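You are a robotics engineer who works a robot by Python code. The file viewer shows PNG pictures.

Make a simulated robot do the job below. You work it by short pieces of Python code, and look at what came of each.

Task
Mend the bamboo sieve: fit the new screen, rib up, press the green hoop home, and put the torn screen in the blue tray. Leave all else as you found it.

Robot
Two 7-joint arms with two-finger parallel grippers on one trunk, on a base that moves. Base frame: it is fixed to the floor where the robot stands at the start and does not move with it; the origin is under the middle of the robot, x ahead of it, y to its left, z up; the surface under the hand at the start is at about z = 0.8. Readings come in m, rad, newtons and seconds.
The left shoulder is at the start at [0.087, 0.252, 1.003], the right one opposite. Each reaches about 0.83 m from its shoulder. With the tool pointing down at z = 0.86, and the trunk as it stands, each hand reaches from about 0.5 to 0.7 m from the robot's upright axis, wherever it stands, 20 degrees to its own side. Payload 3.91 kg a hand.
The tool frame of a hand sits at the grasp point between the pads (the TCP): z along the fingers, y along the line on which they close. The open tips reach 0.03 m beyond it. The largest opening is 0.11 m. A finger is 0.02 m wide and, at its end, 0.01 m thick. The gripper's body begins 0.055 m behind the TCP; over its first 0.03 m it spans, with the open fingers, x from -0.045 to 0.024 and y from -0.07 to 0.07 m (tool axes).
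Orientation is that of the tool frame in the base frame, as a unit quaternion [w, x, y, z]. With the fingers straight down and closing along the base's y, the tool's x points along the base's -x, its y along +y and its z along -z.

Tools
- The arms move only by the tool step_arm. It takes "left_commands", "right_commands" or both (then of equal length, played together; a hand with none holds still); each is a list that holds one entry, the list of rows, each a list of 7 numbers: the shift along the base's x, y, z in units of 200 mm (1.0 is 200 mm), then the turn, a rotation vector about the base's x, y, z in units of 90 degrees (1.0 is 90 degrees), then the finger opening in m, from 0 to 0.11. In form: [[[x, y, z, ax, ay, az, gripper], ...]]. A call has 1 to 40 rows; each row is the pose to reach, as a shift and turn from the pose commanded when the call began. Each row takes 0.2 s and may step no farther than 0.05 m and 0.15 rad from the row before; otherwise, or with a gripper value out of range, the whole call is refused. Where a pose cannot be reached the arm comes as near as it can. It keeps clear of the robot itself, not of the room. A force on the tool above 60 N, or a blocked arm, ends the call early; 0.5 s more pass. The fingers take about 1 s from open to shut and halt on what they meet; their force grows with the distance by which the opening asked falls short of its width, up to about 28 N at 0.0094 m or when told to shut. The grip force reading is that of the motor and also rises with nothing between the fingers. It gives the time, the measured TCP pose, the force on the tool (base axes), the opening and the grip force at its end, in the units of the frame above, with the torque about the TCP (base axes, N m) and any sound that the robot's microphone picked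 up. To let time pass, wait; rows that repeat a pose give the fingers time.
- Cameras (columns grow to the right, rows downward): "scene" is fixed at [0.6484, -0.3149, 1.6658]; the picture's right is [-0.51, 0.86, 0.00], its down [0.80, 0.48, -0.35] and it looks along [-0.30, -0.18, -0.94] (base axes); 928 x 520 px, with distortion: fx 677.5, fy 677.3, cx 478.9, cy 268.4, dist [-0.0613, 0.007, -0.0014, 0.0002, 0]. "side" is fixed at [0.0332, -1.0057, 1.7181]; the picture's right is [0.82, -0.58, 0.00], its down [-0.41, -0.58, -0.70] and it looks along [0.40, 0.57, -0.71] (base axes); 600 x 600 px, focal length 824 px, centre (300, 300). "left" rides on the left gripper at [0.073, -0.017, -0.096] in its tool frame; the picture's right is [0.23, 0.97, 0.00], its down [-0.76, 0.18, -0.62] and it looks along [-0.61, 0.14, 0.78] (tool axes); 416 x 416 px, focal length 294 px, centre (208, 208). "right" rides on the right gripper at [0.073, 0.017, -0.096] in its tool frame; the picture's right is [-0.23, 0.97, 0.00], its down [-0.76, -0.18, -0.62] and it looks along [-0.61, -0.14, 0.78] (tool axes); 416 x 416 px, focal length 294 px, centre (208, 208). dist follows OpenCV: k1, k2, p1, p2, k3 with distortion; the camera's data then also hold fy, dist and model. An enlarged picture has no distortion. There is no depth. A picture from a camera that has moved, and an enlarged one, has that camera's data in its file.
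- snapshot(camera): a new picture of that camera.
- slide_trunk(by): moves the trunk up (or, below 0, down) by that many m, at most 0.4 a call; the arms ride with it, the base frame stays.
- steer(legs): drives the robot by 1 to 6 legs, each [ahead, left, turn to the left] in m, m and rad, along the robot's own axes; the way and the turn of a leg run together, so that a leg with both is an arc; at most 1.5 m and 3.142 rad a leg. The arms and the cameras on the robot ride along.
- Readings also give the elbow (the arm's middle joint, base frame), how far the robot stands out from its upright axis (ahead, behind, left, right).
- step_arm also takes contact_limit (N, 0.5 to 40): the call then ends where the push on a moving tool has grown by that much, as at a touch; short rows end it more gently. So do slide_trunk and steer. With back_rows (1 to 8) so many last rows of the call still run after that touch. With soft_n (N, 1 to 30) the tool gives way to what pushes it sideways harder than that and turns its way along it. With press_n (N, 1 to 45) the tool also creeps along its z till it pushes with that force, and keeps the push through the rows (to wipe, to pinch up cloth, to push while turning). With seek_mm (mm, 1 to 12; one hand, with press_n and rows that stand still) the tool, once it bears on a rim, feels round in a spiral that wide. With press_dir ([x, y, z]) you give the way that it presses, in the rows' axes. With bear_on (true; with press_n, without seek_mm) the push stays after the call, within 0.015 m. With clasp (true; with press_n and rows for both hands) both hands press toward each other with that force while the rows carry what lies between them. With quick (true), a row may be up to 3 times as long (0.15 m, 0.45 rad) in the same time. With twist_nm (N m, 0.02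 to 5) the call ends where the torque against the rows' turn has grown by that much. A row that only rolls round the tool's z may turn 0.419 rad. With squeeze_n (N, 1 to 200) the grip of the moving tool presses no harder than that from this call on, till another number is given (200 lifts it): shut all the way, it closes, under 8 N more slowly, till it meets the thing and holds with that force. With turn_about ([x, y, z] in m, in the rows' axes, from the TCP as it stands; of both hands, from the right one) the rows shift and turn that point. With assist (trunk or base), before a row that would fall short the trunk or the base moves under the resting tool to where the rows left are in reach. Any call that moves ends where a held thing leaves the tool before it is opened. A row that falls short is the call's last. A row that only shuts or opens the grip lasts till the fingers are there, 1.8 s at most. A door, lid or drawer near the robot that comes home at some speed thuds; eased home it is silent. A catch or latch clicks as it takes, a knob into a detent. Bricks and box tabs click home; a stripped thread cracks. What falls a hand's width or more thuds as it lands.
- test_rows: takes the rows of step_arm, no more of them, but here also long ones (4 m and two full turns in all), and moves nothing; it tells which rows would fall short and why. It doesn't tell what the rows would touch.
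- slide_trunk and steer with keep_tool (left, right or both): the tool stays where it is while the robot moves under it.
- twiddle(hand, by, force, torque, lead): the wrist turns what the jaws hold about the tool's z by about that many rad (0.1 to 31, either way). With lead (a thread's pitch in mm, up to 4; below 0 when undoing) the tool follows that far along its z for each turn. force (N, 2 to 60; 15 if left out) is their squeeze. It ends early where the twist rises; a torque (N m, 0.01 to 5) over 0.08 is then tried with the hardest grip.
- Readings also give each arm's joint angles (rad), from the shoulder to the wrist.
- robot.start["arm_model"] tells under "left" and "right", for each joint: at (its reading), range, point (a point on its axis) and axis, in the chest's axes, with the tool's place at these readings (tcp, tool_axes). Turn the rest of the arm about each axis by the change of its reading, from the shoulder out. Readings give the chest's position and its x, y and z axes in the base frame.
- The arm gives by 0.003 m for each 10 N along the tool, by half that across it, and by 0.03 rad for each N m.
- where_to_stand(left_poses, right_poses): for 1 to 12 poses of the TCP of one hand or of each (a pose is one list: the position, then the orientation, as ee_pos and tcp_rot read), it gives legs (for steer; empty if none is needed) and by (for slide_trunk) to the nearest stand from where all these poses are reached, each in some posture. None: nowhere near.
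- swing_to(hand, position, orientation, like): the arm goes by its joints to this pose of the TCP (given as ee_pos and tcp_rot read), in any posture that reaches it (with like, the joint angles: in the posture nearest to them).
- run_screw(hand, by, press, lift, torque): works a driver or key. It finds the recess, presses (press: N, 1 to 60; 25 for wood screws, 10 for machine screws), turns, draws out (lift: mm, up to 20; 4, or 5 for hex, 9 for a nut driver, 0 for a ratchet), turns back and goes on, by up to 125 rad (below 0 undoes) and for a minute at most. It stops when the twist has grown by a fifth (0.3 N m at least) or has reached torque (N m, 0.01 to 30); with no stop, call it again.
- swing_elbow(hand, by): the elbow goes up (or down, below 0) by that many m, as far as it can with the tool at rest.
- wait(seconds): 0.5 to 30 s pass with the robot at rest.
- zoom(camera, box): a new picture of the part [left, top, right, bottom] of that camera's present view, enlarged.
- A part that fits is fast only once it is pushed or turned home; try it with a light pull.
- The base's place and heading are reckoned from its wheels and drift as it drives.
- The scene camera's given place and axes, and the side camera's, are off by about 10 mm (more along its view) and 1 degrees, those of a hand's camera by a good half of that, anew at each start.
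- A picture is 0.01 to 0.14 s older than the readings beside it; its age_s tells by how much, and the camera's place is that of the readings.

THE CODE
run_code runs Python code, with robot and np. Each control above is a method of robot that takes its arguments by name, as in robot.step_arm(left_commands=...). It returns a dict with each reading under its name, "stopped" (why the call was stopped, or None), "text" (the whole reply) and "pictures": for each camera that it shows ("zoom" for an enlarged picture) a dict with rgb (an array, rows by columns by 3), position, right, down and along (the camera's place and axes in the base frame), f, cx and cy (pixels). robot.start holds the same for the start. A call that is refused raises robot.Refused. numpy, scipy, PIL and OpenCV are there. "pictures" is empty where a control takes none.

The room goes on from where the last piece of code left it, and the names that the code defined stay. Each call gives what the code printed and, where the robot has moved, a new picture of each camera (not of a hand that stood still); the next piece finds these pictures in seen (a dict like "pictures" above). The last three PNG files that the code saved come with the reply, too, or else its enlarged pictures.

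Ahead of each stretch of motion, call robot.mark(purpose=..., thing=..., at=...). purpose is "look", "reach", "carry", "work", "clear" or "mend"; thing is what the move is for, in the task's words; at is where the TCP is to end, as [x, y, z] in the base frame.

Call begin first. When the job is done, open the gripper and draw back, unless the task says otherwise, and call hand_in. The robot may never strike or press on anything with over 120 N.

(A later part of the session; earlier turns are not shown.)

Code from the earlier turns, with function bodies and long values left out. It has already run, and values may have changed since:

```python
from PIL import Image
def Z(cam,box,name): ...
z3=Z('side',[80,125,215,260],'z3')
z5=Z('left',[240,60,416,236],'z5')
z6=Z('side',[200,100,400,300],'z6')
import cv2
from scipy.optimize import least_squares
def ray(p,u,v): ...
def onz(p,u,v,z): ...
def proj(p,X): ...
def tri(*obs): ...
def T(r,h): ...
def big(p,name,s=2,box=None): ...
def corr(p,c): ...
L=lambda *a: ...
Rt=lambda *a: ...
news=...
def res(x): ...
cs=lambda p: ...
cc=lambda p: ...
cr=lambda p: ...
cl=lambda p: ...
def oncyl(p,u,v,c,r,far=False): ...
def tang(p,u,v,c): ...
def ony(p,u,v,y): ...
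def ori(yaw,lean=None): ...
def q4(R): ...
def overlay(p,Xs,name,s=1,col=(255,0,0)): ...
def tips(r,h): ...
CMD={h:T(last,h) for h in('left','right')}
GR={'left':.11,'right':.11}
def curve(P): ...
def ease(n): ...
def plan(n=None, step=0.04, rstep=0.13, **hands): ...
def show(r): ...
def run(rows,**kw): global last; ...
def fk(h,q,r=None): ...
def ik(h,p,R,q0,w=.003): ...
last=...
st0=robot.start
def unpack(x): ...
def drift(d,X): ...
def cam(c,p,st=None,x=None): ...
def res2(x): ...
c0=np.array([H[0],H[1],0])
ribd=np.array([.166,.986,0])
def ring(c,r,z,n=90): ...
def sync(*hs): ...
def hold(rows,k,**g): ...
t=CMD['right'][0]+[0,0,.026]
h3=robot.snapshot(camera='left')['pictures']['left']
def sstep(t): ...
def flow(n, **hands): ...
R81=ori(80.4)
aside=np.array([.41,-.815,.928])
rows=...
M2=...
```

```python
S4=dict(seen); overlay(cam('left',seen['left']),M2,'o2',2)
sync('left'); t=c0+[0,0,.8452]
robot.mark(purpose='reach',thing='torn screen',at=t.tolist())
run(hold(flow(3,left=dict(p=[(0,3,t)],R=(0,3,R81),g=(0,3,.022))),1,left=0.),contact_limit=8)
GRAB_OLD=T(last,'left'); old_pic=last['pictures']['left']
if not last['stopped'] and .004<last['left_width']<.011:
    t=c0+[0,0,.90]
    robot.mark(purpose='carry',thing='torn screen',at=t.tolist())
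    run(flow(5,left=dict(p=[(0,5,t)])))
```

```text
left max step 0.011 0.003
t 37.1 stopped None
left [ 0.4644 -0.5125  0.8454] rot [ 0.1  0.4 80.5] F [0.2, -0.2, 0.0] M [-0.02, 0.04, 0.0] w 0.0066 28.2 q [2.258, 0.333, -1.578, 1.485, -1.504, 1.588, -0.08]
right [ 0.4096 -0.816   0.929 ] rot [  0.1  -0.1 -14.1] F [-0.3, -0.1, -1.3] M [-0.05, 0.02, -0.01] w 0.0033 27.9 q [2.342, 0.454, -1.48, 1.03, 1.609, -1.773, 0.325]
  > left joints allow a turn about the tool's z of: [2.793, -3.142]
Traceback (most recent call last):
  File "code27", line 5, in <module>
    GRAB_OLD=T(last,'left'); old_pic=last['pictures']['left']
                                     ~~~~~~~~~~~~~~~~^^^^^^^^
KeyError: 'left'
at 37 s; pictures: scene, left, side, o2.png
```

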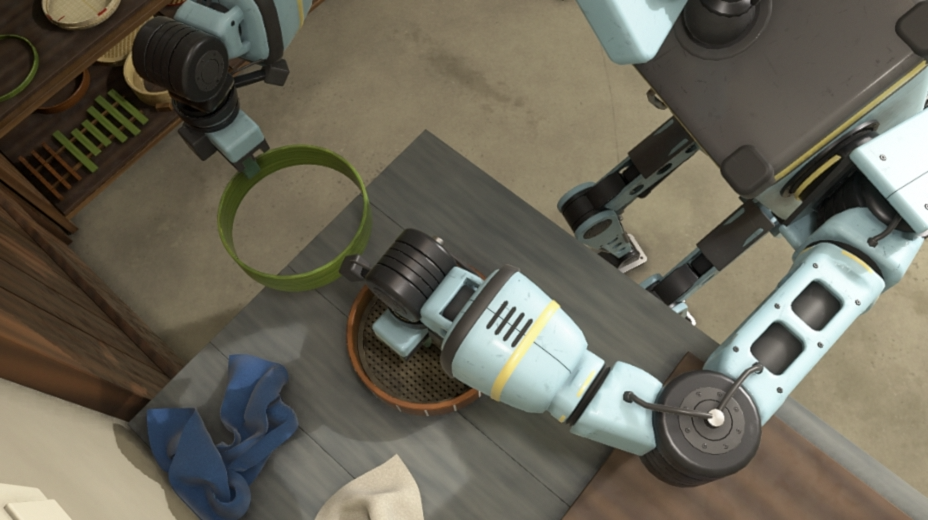

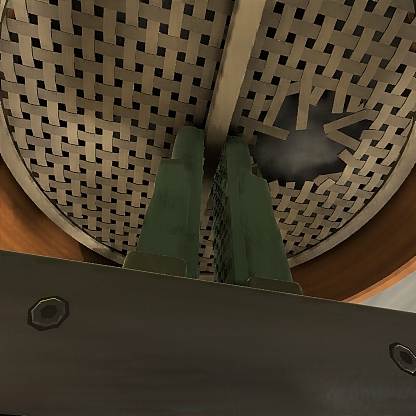

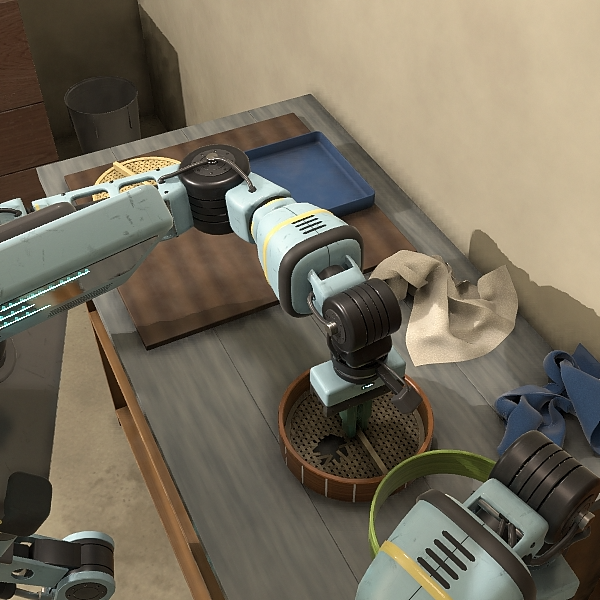

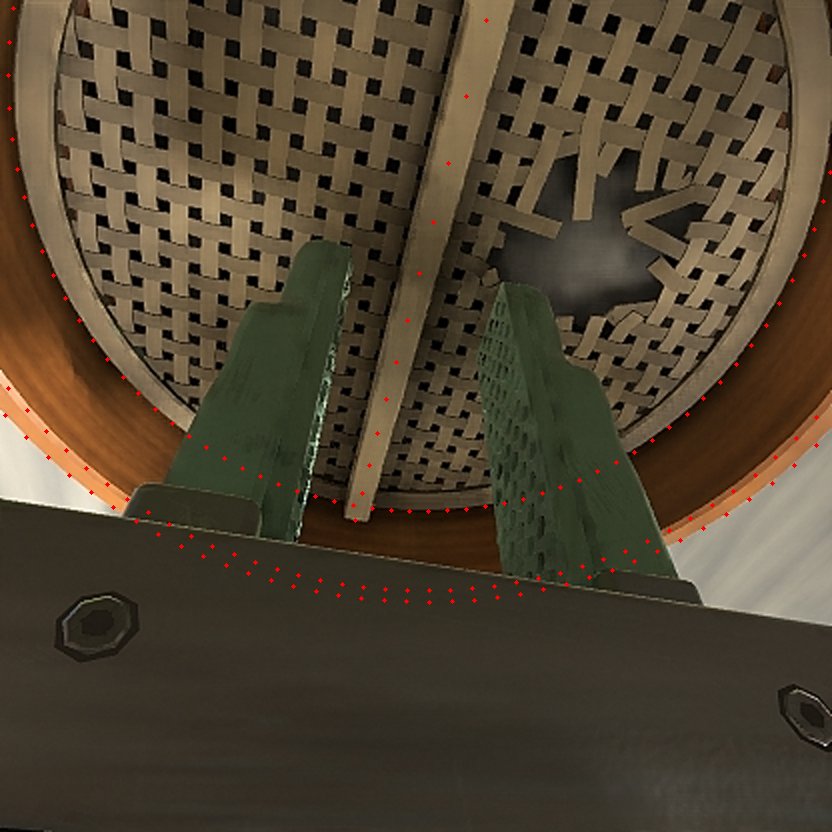

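```python
old_pic=seen['left']
bu=np.array([.987,-.162,0]); bv=np.array([.162,.987,0]); bc=np.array([.313,-.21,0])
park=bc+.135*bu+.11*bv; print(park)
print('tray uv',[((onz(cam('side',z6),*q,.835)-bc)@bu,(onz(cam('side',z6),*q,.835)-bc)@bv) for q in[(38,183),(358,90),(530,282)]])
rows=flow(20,left=dict(p=[(0,5,c0+[0,0,.905]),(4,18,park+[0,0,.905]),(14,20,park+[0,0,.857])]))
tx=robot.test_rows(**rows)['text']; print(tx)
if 'every row' in tx:
    robot.mark(purpose='carry',thing='torn screen',at=(park+[0,0,.848]).tolist())
    run(rows)
    if not last['stopped']: run(plan(n=8,left=dict(via=[park+[0,0,.842]])),contact_limit=3)
```

```text
[ 0.4641 -0.1233  0.    ]
tray uv [(np.float64(0.25276123696490116), np.float64(0.3496462517183714)), (np.float64(0.47160999746927224), np.float64(0.3491964872289479)), (np.float64(0.4686008994177431), np.float64(0.12956839607916806))]
left max step 0.04 0.0
every row is in reach
t 41.4 stopped None
left [ 0.4631 -0.1221  0.8551] rot [ 0.   0.4 80.2] F [-0.5, -0.1, -0.1] M [0.0, 0.0, 0.0] w 0.0066 28.4 q [2.255, 1.545, -1.485, 2.265, -1.468, 1.682, -0.504]
right [ 0.4096 -0.816   0.929 ] rot [  0.1  -0.1 -14.1] F [-0.8, -1.3, -0.7] M [-0.06, 0.02, -0.01] w 0.0033 27.8 q [2.346, 0.454, -1.478, 1.03, 1.609, -1.775, 0.325]
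  > left joints allow a turn about the tool's z of: [2.443, -3.491]
t 43.2 stopped stopped in row 6 (left hand): the force on the tool changed by as much as was asked; the commanded pose now lies on the row's line, as far along as the tool got
left [ 0.4644 -0.1233  0.8495] rot [-0.1  0.4 80.2] F [0.1, 0.0, 0.4] M [-0.03, 0.04, 0.04] w 0.0066 28.1 q [2.238, 1.55, -1.492, 2.271, -1.485, 1.663, -0.508]
right [ 0.4096 -0.816   0.929 ] rot [  0.1  -0.1 -14.1] F [-0.1, 0.0, -0.7] M [-0.07, 0.0, 0.01] w 0.0033 28.2 q [2.344, 0.454, -1.478, 1.03, 1.611, -1.775, 0.325]
  > left joints allow a turn about the tool's z of: [2.443, -3.491]
  > stopped in row 6 (left hand): the force on the tool changed by as much as was asked; the commanded pose now lies on the row's line, as far along as the tool got
at 43 s; pictures: scene, left, side
```

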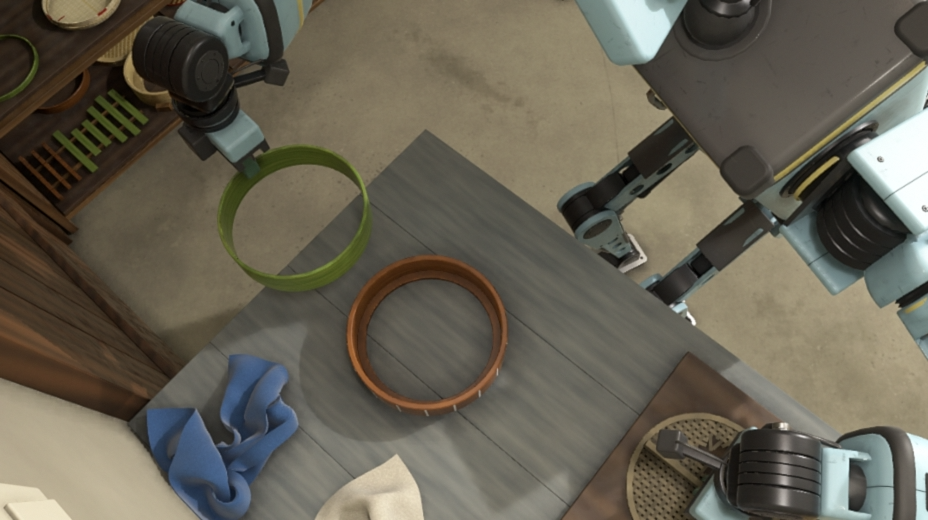

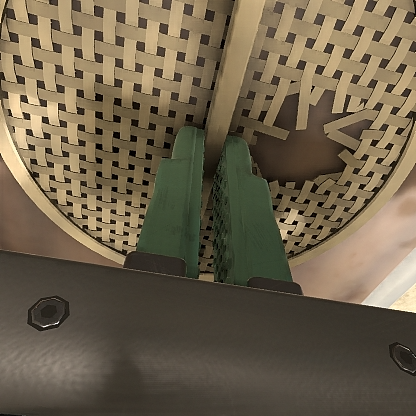

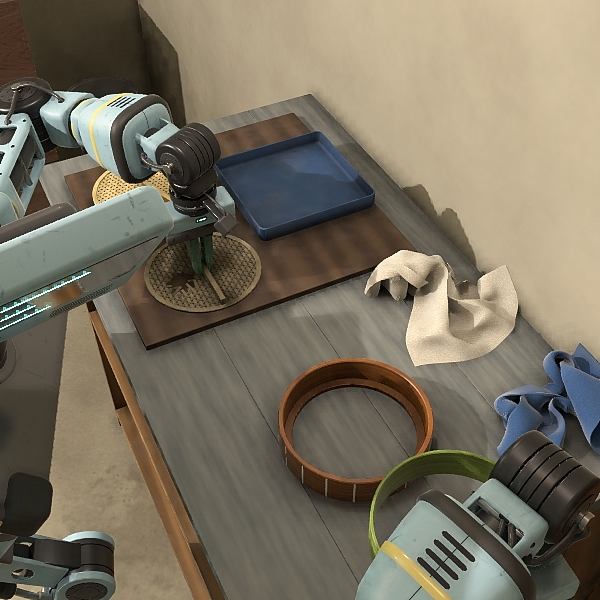

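```python
PARK=T(last,'left')
k1=Z('side',[135,205,275,345],'k1'); overlay(cam('side',k1),ring(PARK[0],.092,.8166),'k1')
k2=Z('side',[270,340,440,510],'k2'); k3=Z('scene',[340,245,520,425],'k3')
def circ(P,r=None):
    P=np.array(P)
    if r: return least_squares(lambda h:np.linalg.norm(P[:,:2]-h[:2],axis=1)-r,P[:,:2].mean(0)).x
    return least_squares(lambda h:np.linalg.norm(P[:,:2]-h[:2],axis=1)-h[2],np.r_[P[:,:2].mean(0),.09]).x
print(circ([onz(cam(c,p),*q,.8166) for c,p,q in news[:8]]),circ([onz(cam(c,p,st0),*q,.8166) for c,p,q in news[8:]]))
a=onz(cam('side',z3),155,166,.8286); b=onz(cam('side',z3),431,346,.8286); print(a,b,(a+b)/2,np.degrees(np.arctan2(*(a-b)[[1,0]])))
a=onz(cam('left',z5,st0),410,268,.8286); b=onz(cam('left',z5,st0),108,258,.8286); print(a,b,np.degrees(np.arctan2(*(a-b)[[1,0]])))
```

```text
k1 {'position': array([ 0.0332, -1.0057,  1.7181]), 'right': array([ 0.8176, -0.5758,  0.    ]), 'down': array([-0.4113, -0.5839, -0.6999]), 'along': array([ 0.403 ,  0.5722, -0.7142]), 'f': 3532.5, 'cx': 707.1, 'cy': 407.1, 'age_s': 0.023, 'rgb': (600, 600, 3)}
k2 {'position': array([ 0.0332, -1.0057,  1.7181]), 'right': array([ 0.8176, -0.5758,  0.    ]), 'down': array([-0.4113, -0.5839, -0.6999]), 'along': array([ 0.403 ,  0.5722, -0.7142]), 'f': 2909.1, 'cx': 105.9, 'cy': -141.2, 'age_s': 0.023, 'rgb': (600, 600, 3)}
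k3 {'position': array([ 0.6485, -0.3149,  1.6658]), 'right': array([-0.5134,  0.8582,  0.    ]), 'down': array([ 0.8024,  0.48  , -0.3545]), 'along': array([-0.3042, -0.182 , -0.935 ]), 'f': 1937.8, 'cx': 604.9, 'cy': 66.9, 'age_s': 0.036, 'rgb': (518, 928, 3)}
[0.4929 0.1195 0.0942] [0.4924 0.1155 0.095 ]
[0.4771 0.2052 0.8286] [0.509  0.0343 0.8286] [0.493  0.1198 0.8286] 100.57240436565186
[0.4836 0.1582 0.8286] [0.5089 0.0275 0.8286] 100.93795345109427
at 43 s; pictures: k1.png, k2.png, k3.png
```

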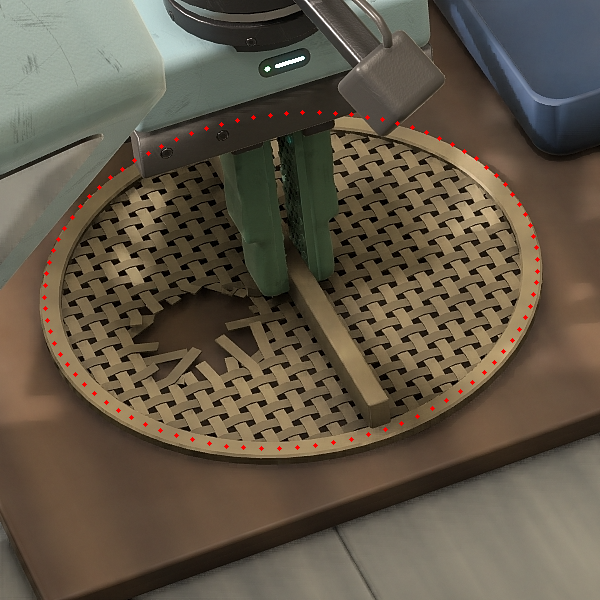

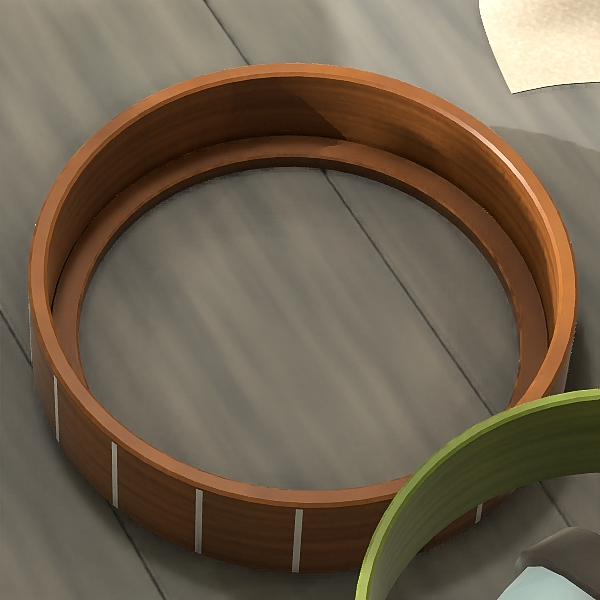

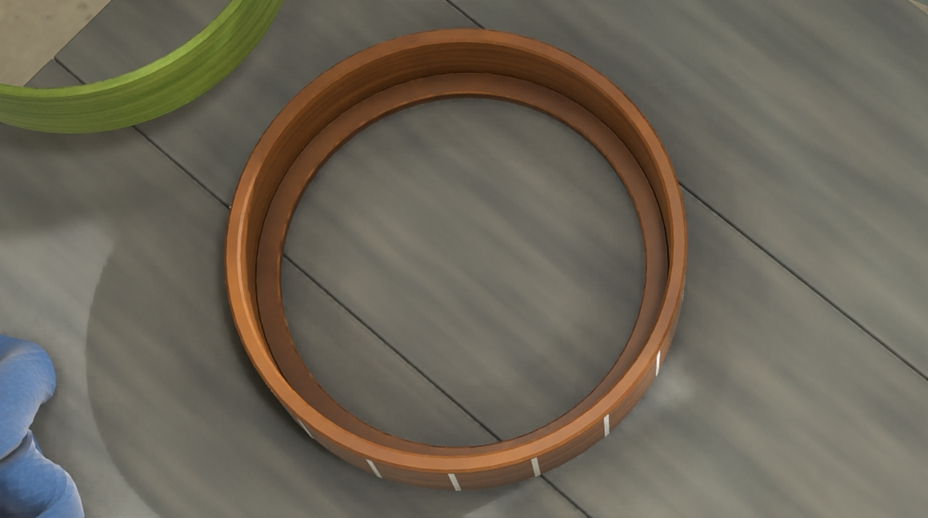

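```python
cn=np.array([.493,.1205,0]); R101=ori(100.7)
rows=flow(14,left=dict(p=[(1,4,park+[0,0,.892]),(3,14,cn+[0,0,.892]),(10,14,cn+[0,0,.872])],R=(4,13,R101),g=(0,1,.03)))
tx=robot.test_rows(**rows)['text']; print(tx)
if 'every row' in tx:
    robot.mark(purpose='reach',thing='new screen',at=(cn+[0,0,.872]).tolist())
    run(rows)
    n1=robot.snapshot(camera='left')['pictures']['left']; nd=R101.apply([-1,0,0])
    overlay(cam('left',n1),ring(cn,.093,.8171)+[cn+t*nd+[0,0,.8286] for t in np.linspace(-.087,.087,15)],'o2',2)
```

```text
left max step 0.032 0.057
every row is in reach
t 46.6 stopped None
left [0.4915 0.1214 0.8718] rot [  0.1  -0.  100.9] F [0.4, 0.4, 0.1] M [0.0, 0.01, 0.0] w 0.0301 0.0 q [2.225, 1.979, -1.426, 1.874, -1.531, 1.749, -0.976]
right [ 0.4095 -0.8159  0.929 ] rot [  0.1  -0.1 -14.1] F [-0.7, 0.2, -0.3] M [-0.05, 0.01, -0.03] w 0.0033 28.2 q [2.339, 0.454, -1.48, 1.03, 1.609, -1.772, 0.325]
  > left joints allow a turn about the tool's z of: [1.92, -3.84]
at 47 s; pictures: scene, left, side, o2.png
```

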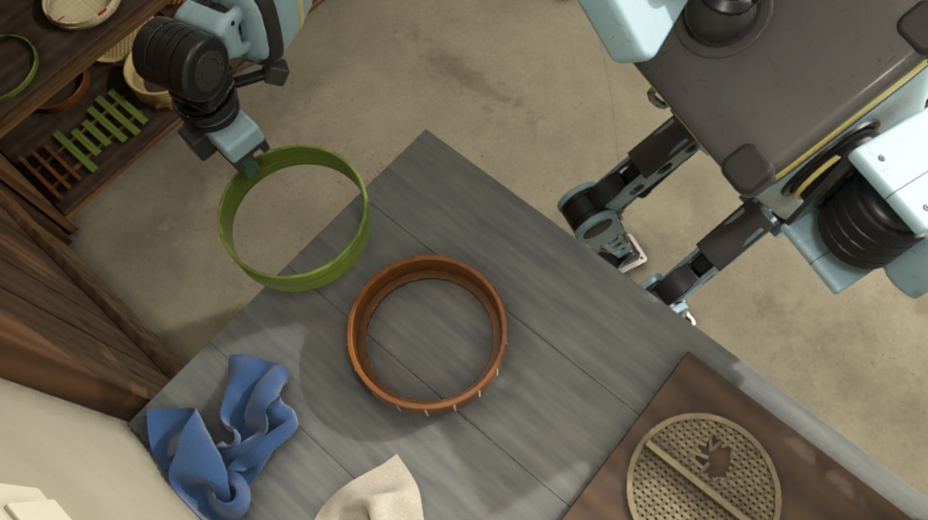

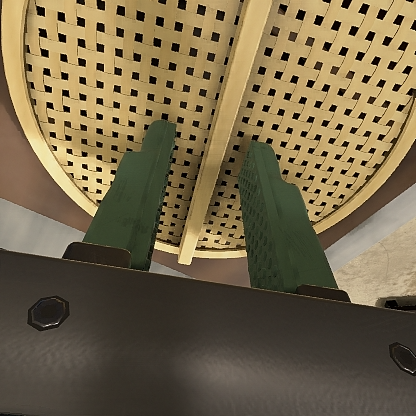

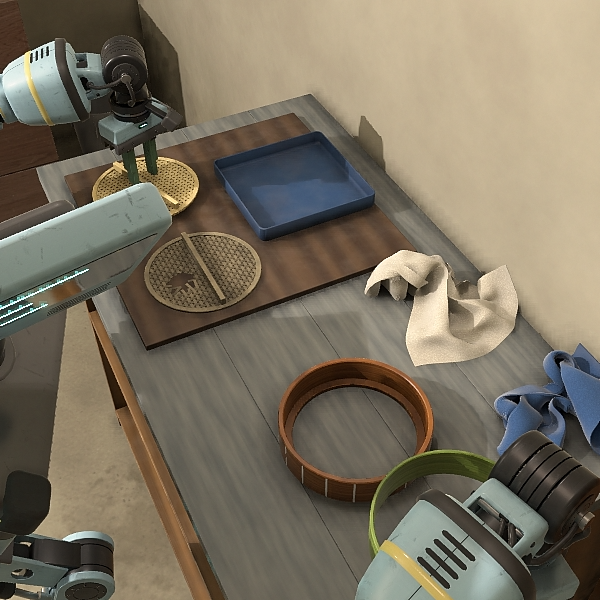

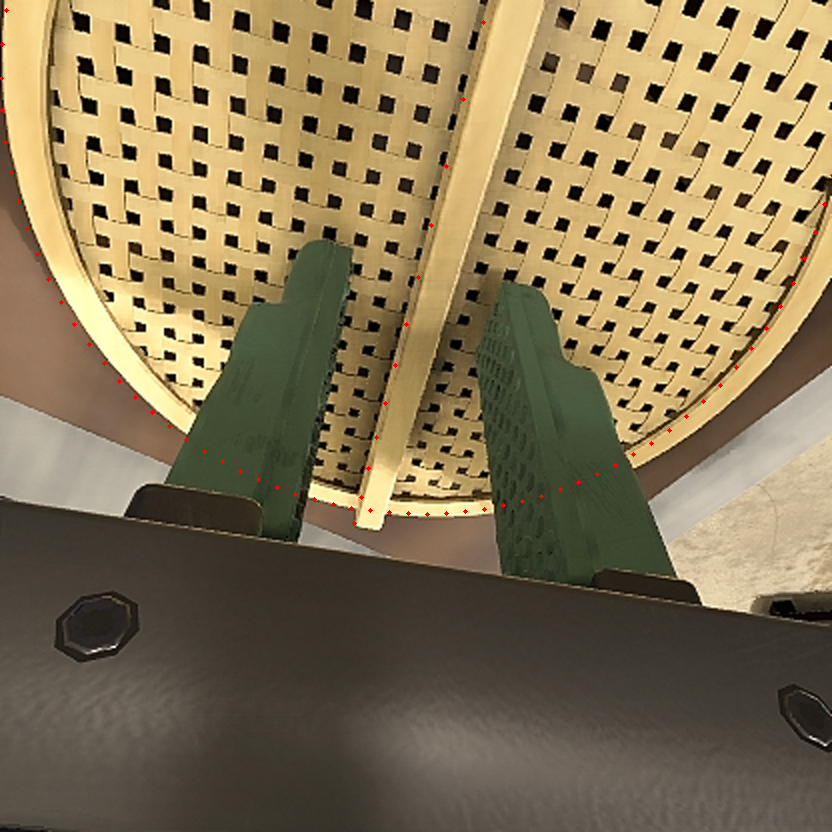

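```python
st5=last
m1=Z('side',[85,135,205,255],'m1'); m2=Z('side',[160,165,210,215],'m2'); m3=Z('side',[85,160,135,210],'m3')
NP=[(2,80),(12,160),(42,245),(82,320),(130,381),(185,436),(320,500),(430,517),(490,514),(650,463),(720,416),(780,351),(825,282)]
OP=[(14,60),(20,160),(50,270),(100,355),(180,432),(310,497),(430,511),(640,447),(720,380),(780,290),(815,210)]
print('old',circ([onz(cam('left',S4['left']),u/2,v/2,.8125) for u,v in OP]))
for z in(.8166,.82,.824,.828,.832):
    print(z,circ([onz(cam('left',n1),u/2,v/2,z) for u,v in NP]),circ([onz(cam(c,p),*q,z) for c,p,q in news[:8]]),circ([onz(cam(c,p,st0),*q,z) for c,p,q in news[8:]]))
print(tri((cam('left',n1),184.5,263.5),(cam('side',z3),155,166)))
print(circ([onz(cam('side',k1),*q,.8166) for q in[(40,300),(543,272),(280,455),(130,418),(450,398),(80,203),(480,168)]]))
```

```text
m1 {'position': array([ 0.0332, -1.0057,  1.7181]), 'right': array([ 0.8176, -0.5758,  0.    ]), 'down': array([-0.4113, -0.5839, -0.6999]), 'along': array([ 0.403 ,  0.5722, -0.7142]), 'f': 4121.2, 'cx': 1075.0, 'cy': 825.0, 'age_s': 0.029, 'rgb': (600, 600, 3)}
m2 {'position': array([ 0.0332, -1.0057,  1.7181]), 'right': array([ 0.8176, -0.5758,  0.    ]), 'down': array([-0.4113, -0.5839, -0.6999]), 'along': array([ 0.403 ,  0.5722, -0.7142]), 'f': 9890.9, 'cx': 1680.0, 'cy': 1620.0, 'age_s': 0.029, 'rgb': (600, 600, 3)}
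m3 {'position': array([ 0.0332, -1.0057,  1.7181]), 'right': array([ 0.8176, -0.5758,  0.    ]), 'down': array([-0.4113, -0.5839, -0.6999]), 'along': array([ 0.403 ,  0.5722, -0.7142]), 'f': 9890.9, 'cx': 2580.0, 'cy': 1680.0, 'age_s': 0.029, 'rgb': (600, 600, 3)}
old [ 0.4655 -0.5105  0.0926]
0.8166 [0.4887 0.117  0.0969] [0.4929 0.1195 0.0942] [0.4924 0.1155 0.095 ]
0.82 [0.4893 0.1157 0.0945] [0.4911 0.1153 0.0938] [0.4908 0.1131 0.0939]
0.824 [0.4902 0.1142 0.0916] [0.4891 0.1103 0.0934] [0.489  0.1102 0.0925]
0.828 [0.491  0.1126 0.0888] [0.487  0.1053 0.093 ] [0.4872 0.1073 0.0911]
0.832 [0.4918 0.1111 0.0859] [0.4849 0.1004 0.0926] [0.4854 0.1045 0.0897]
(array([0.4743, 0.1983, 0.8345]), [0.0006, 0.0006])
[ 0.4632 -0.1243  0.0926]
at 47 s; pictures: m1.png, m2.png, m3.png
```

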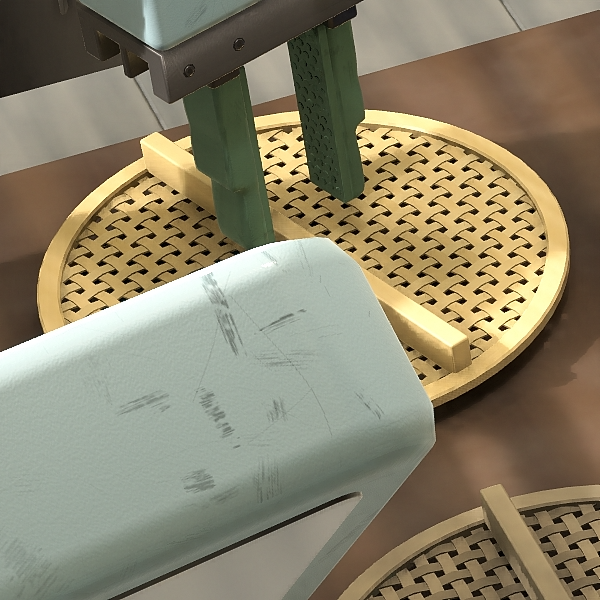

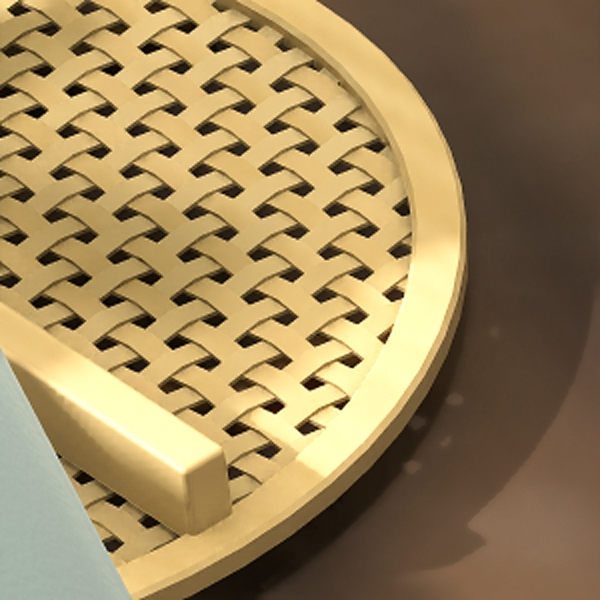

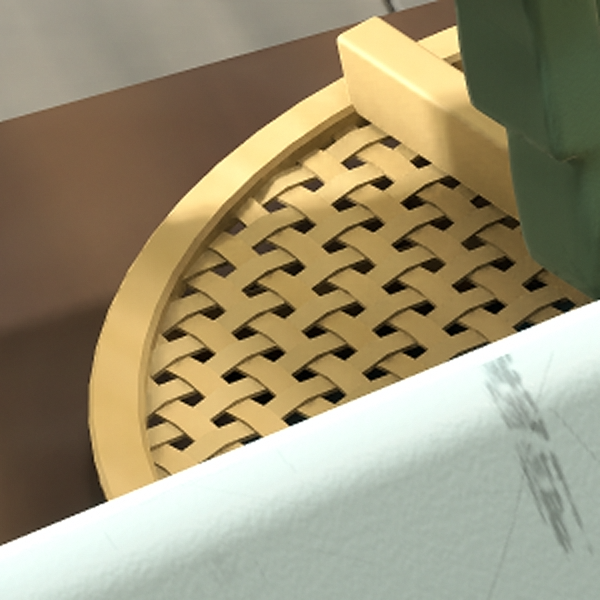

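```python
a=onz(cam('left',n1),184.5,263.5,.8345); b=onz(cam('left',n1),258,0,.8345); yw=np.degrees(np.arctan2(*(a-b)[[1,0]])); print(a,b,yw,a+(b-a)/np.linalg.norm(b-a)*.0865)
cn=np.array([.4902,.1135,0]); R101=ori(yw); sync('left'); t=cn+[0,0,.8552]
robot.mark(purpose='reach',thing='new screen',at=t.tolist())
run(hold(flow(3,left=dict(p=[(0,3,t)],R=(0,3,R101),g=(0,3,.022))),1,left=0.),contact_limit=8)
n2=robot.snapshot(camera='left')['pictures']['left']
Image.fromarray(cv2.resize(np.hstack([old_pic['rgb'],n2['rgb']]),None,fx=2,fy=2,interpolation=cv2.INTER_CUBIC)).save('cmp.png')
```

```text
[0.474  0.1992 0.8345] [0.4994 0.0665 0.8345] 100.83558198310978 [0.4903 0.1142 0.8345]
left max step 0.009 0.001
t 48.3 stopped None
left [0.4911 0.1128 0.8546] rot [  0.3  -0.  100.9] F [-0.4, 0.9, 0.4] M [0.01, -0.03, 0.0] w 0.0069 28.4 q [2.208, 1.981, -1.464, 1.906, -1.539, 1.693, -0.948]
right [ 0.4097 -0.816   0.929 ] rot [  0.1  -0.1 -14.1] F [0.6, -0.2, -1.2] M [-0.07, 0.03, 0.02] w 0.0033 27.8 q [2.339, 0.454, -1.48, 1.03, 1.609, -1.772, 0.325]
  > left joints allow a turn about the tool's z of: [1.92, -3.84]
at 48 s; pictures: scene, left, side, cmp.png
```

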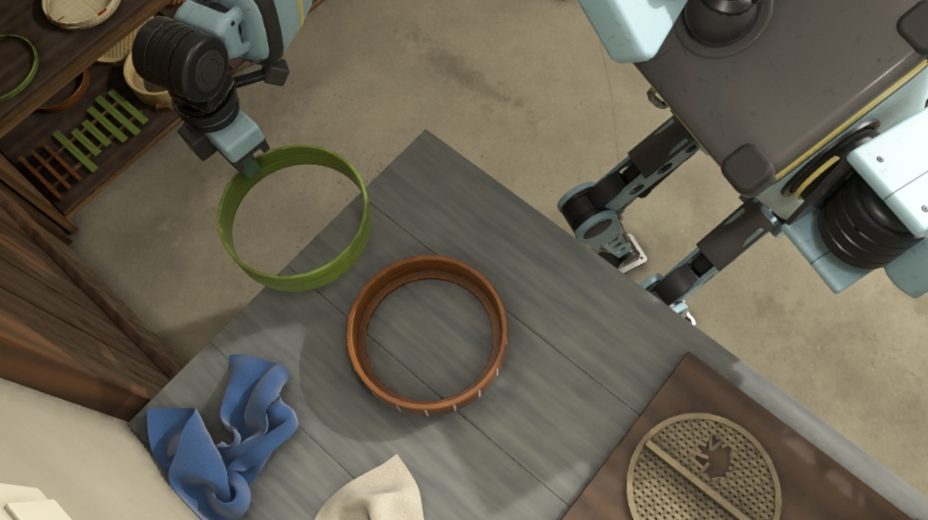

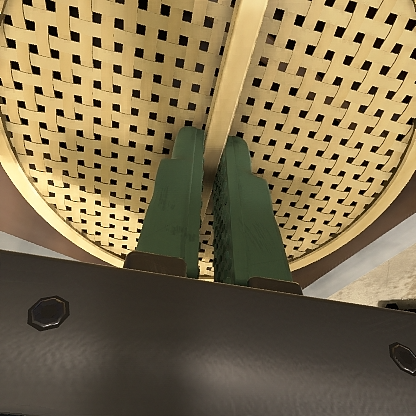

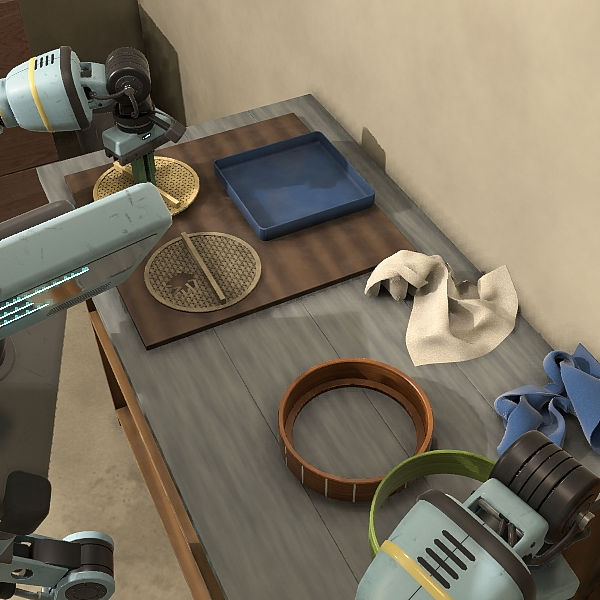

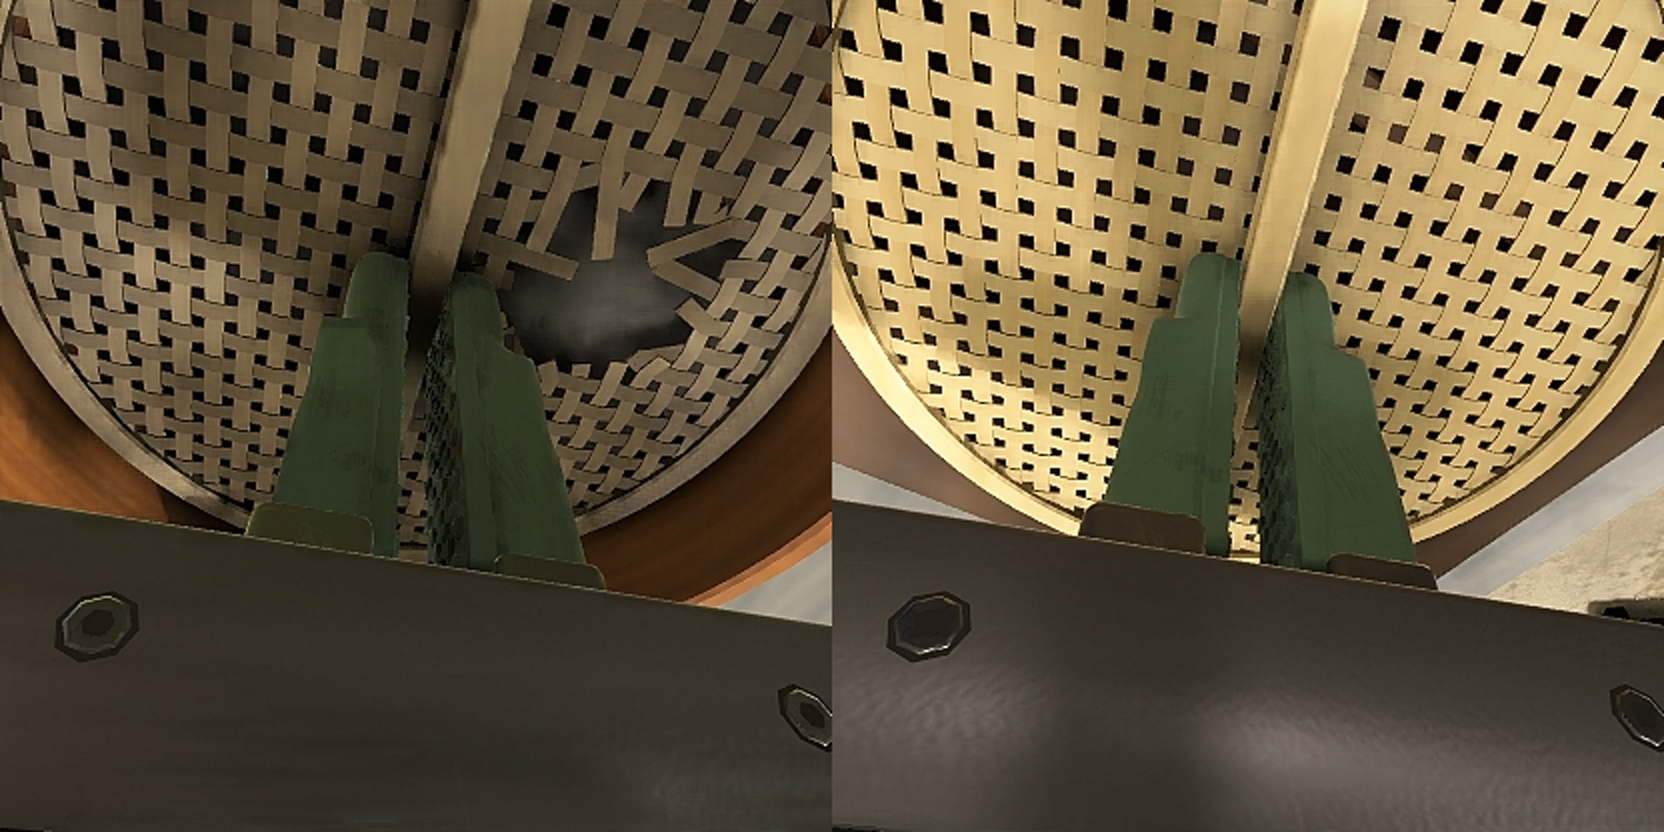

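```python
cf=np.array([.4645,-.5127,0])
rows=flow(26,left=dict(p=[(0,4,cn+[0,0,.912]),(2,24,cf+[0,0,.912]),(21,26,cf+[0,0,.886])],R=(4,20,R81)))
tx=robot.test_rows(**rows)['text']; print(tx)
if 'every row' in tx:
    robot.mark(purpose='carry',thing='new screen',at=(cf+[0,0,.845]).tolist())
    run(rows)
    k4=Z('side',[270,340,440,510],'k4'); k5=Z('scene',[340,245,520,425],'k5'); k6=Z('side',[85,135,205,255],'k6')
```

```text
left max step 0.041 0.032
every row is in reach
t 53.9 stopped None
left [ 0.4646 -0.5124  0.884 ] rot [-0.2  0.1 80.4] F [1.1, -0.2, -0.8] M [-0.02, 0.03, 0.0] w 0.0069 27.2 q [2.271, 0.319, -1.471, 1.463, -1.511, 1.698, -0.082]
right [ 0.4097 -0.8161  0.9289] rot [  0.1  -0.1 -14.1] F [0.4, -0.2, -0.7] M [-0.05, 0.02, 0.02] w 0.0033 27.9 q [2.34, 0.454, -1.473, 1.03, 1.604, -1.778, 0.325]
  > left joints allow a turn about the tool's z of: [2.793, -3.142]
k4 {'position': array([ 0.0332, -1.0057,  1.7181]), 'right': array([ 0.8176, -0.5758,  0.    ]), 'down': array([-0.4113, -0.5839, -0.6999]), 'along': array([ 0.403 ,  0.5722, -0.7142]), 'f': 2909.1, 'cx': 105.9, 'cy': -141.2, 'age_s': 0.044, 'rgb': (600, 600, 3)}
k5 {'position': array([ 0.6485, -0.3149,  1.6658]), 'right': array([-0.5134,  0.8582,  0.    ]), 'down': array([ 0.8024,  0.48  , -0.3545]), 'along': array([-0.3042, -0.182 , -0.935 ]), 'f': 1937.8, 'cx': 604.9, 'cy': 66.9, 'age_s': 0.023, 'rgb': (518, 928, 3)}
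k6 {'position': array([ 0.0332, -1.0057,  1.7181]), 'right': array([ 0.8176, -0.5758,  0.    ]), 'down': array([-0.4113, -0.5839, -0.6999]), 'along': array([ 0.403 ,  0.5722, -0.7142]), 'f': 4121.2, 'cx': 1075.0, 'cy': 825.0, 'age_s': 0.044, 'rgb': (600, 600, 3)}
at 54 s; pictures: scene, left, side, k4.png, k5.png, k6.png
```

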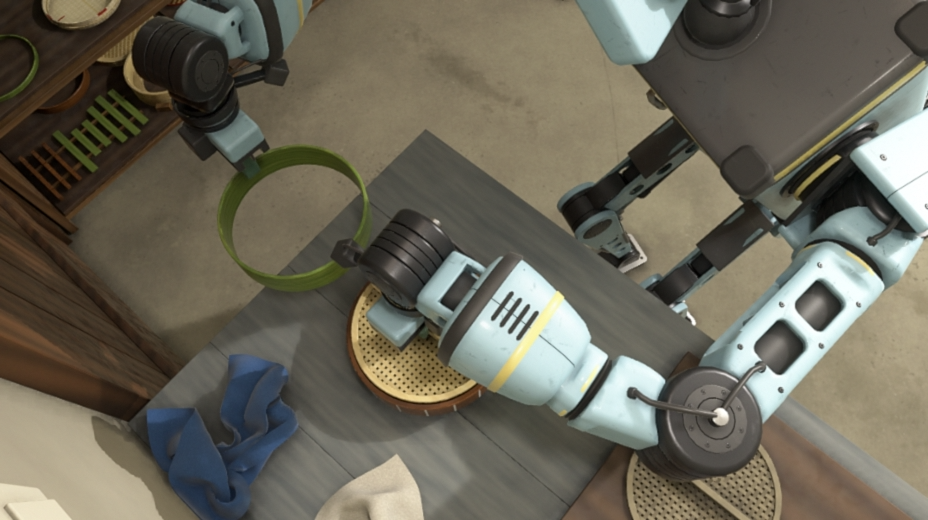

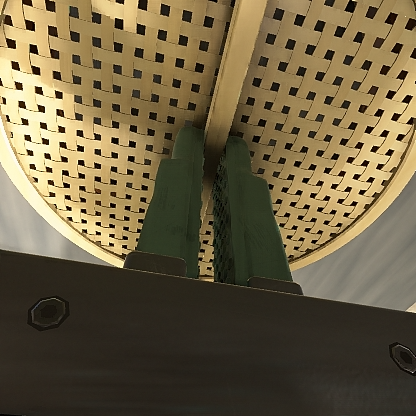

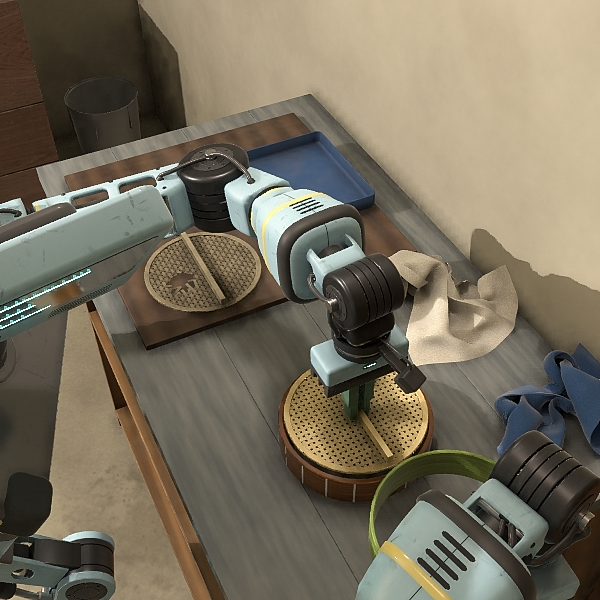

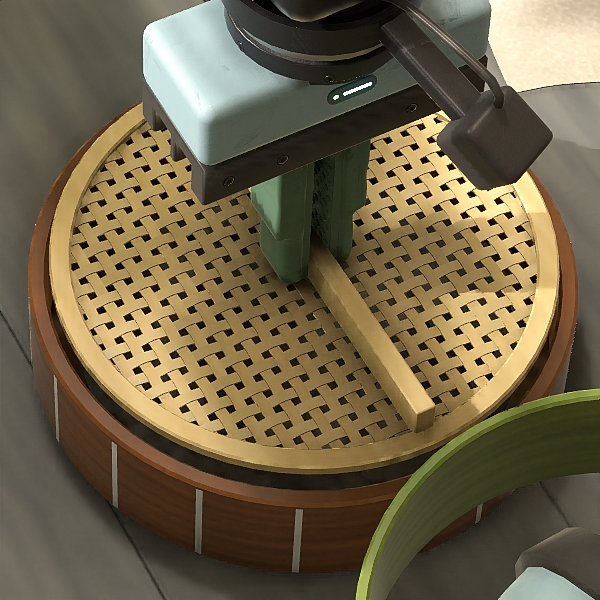

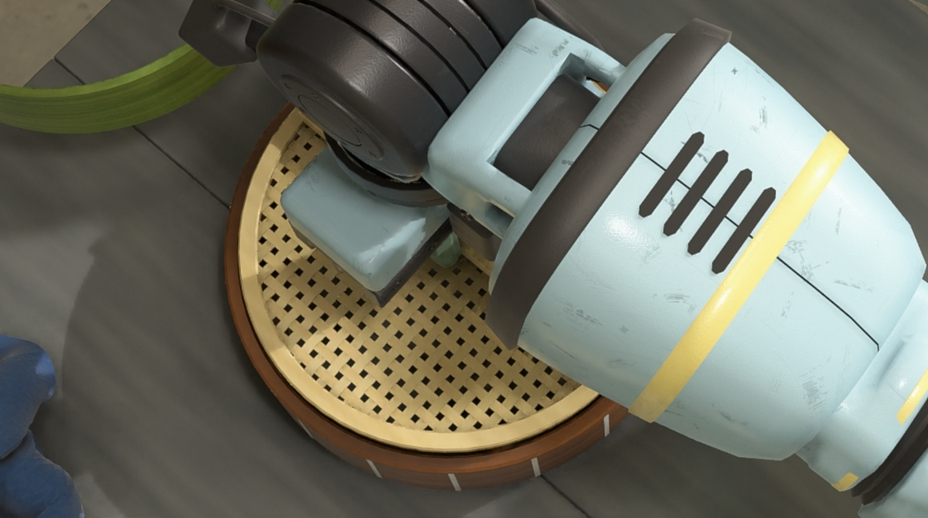

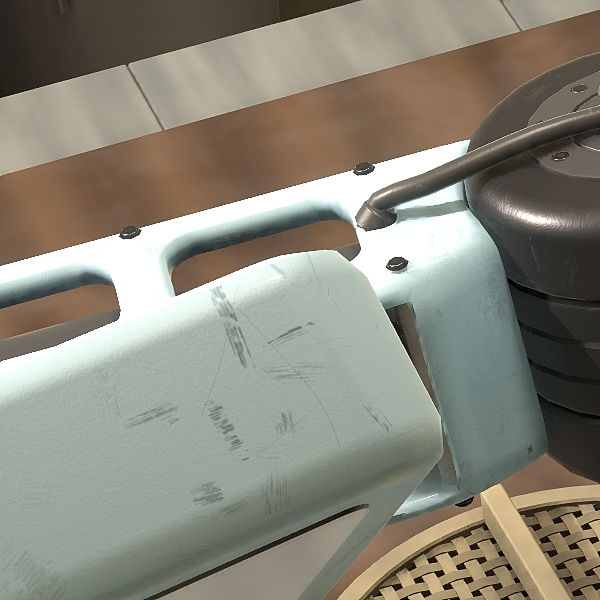

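```python
def edgefit(p,c,r,z,angs,sign,w=.003,ch=None):
    im=cv2.GaussianBlur(p['rgb'].astype(np.float32),(0,0),.8); g=im.mean(2) if ch is None else ch(im); P=[]
    for a in np.radians(angs):
        rr=np.linspace(r-w,r+w,61); X=np.stack([c[0]+rr*np.cos(a),c[1]+rr*np.sin(a),np.full(61,z)],1); uv=(proj(p,X)-.5).astype(np.float32)
        v=cv2.remap(g,uv[None,:,0].copy(),uv[None,:,1].copy(),cv2.INTER_CUBIC)[0]; d=np.gradient(cv2.GaussianBlur(v[None],(0,0),2)[0]); d=np.abs(d) if sign==0 else d*sign
        P.append(X[np.argmax(d)])
    return np.array(P)
A=edgefit(cam('scene',k5),cf,.0926,.849,np.arange(-95,65,8),-1); print('screen scene',circ(A),circ(A,.0928))
B=edgefit(cam('side',k4),cf,.0926,.849,np.r_[np.arange(105,260,8),np.arange(-70,-15,8)],-1); print('screen side',circ(B),circ(B,.0928))
red=lambda im:im[...,0]-im[...,2]
for z in(.84,.843):
  F=edgefit(cam('scene',k3),cf,.1015,z,np.arange(135,310,8),-1,ch=red); print('frame scene',circ(F),circ(F,.1015))
  G=edgefit(cam('side',k2),cf,.1015,z,np.arange(-35,135,8),-1,ch=red); print('frame side',circ(G),circ(G,.1015))
```

```text
screen scene [ 0.4646 -0.5126  0.0948] [ 0.467  -0.5135]
screen side [ 0.4664 -0.5103  0.0939] [ 0.4655 -0.511 ]
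frame scene [ 0.4648 -0.5128  0.1023] [ 0.464  -0.5135]
frame side [ 0.4657 -0.5113  0.1022] [ 0.4663 -0.5106]
frame scene [ 0.4654 -0.5122  0.1019] [ 0.465  -0.5125]
frame side [ 0.4641 -0.513   0.1019] [ 0.4645 -0.5126]
at 54 s; pictures: none, as the robot has not moved
```

```python
sync('left')
robot.mark(purpose='carry',thing='new screen',at=(cf+[0,0,.845]).tolist())
run(plan(n=12,left=dict(via=[np.array([.4646,-.5127,.842])])),contact_limit=4)
k4=Z('side',[270,340,440,510],'k4'); k5=Z('scene',[340,245,520,425],'k5')
n3=robot.snapshot(camera='left')['pictures']['left']
Image.fromarray(cv2.resize(np.hstack([old_pic['rgb'],n3['rgb']]),None,fx=2,fy=2,interpolation=cv2.INTER_CUBIC)).save('cmp.png')
```

```text
t 56.6 stopped None
left [ 0.4656 -0.5135  0.8429] rot [-0.2  0.  80.4] F [-0.3, -0.7, 0.0] M [0.01, 0.0, 0.01] w 0.0069 28.1 q [2.206, 0.328, -1.504, 1.482, -1.566, 1.641, -0.079]
right [ 0.4097 -0.816   0.929 ] rot [  0.1  -0.1 -14.1] F [-0.1, 0.2, -1.0] M [-0.04, 0.01, 0.0] w 0.0033 27.9 q [2.34, 0.454, -1.473, 1.03, 1.604, -1.778, 0.325]
  > left joints allow a turn about the tool's z of: [2.793, -2.967]
k4 {'position': array([ 0.0332, -1.0057,  1.7181]), 'right': array([ 0.8176, -0.5758,  0.    ]), 'down': array([-0.4113, -0.5839, -0.6999]), 'along': array([ 0.403 ,  0.5722, -0.7142]), 'f': 2909.1, 'cx': 105.9, 'cy': -141.2, 'age_s': 0.035, 'rgb': (600, 600, 3)}
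k5 {'position': array([ 0.6485, -0.3149,  1.6658]), 'right': array([-0.5134,  0.8582,  0.    ]), 'down': array([ 0.8024,  0.48  , -0.3545]), 'along': array([-0.3042, -0.182 , -0.935 ]), 'f': 1937.8, 'cx': 604.9, 'cy': 66.9, 'age_s': 0.015, 'rgb': (518, 928, 3)}
at 57 s; pictures: scene, left, side, k4.png, k5.png, cmp.png
```

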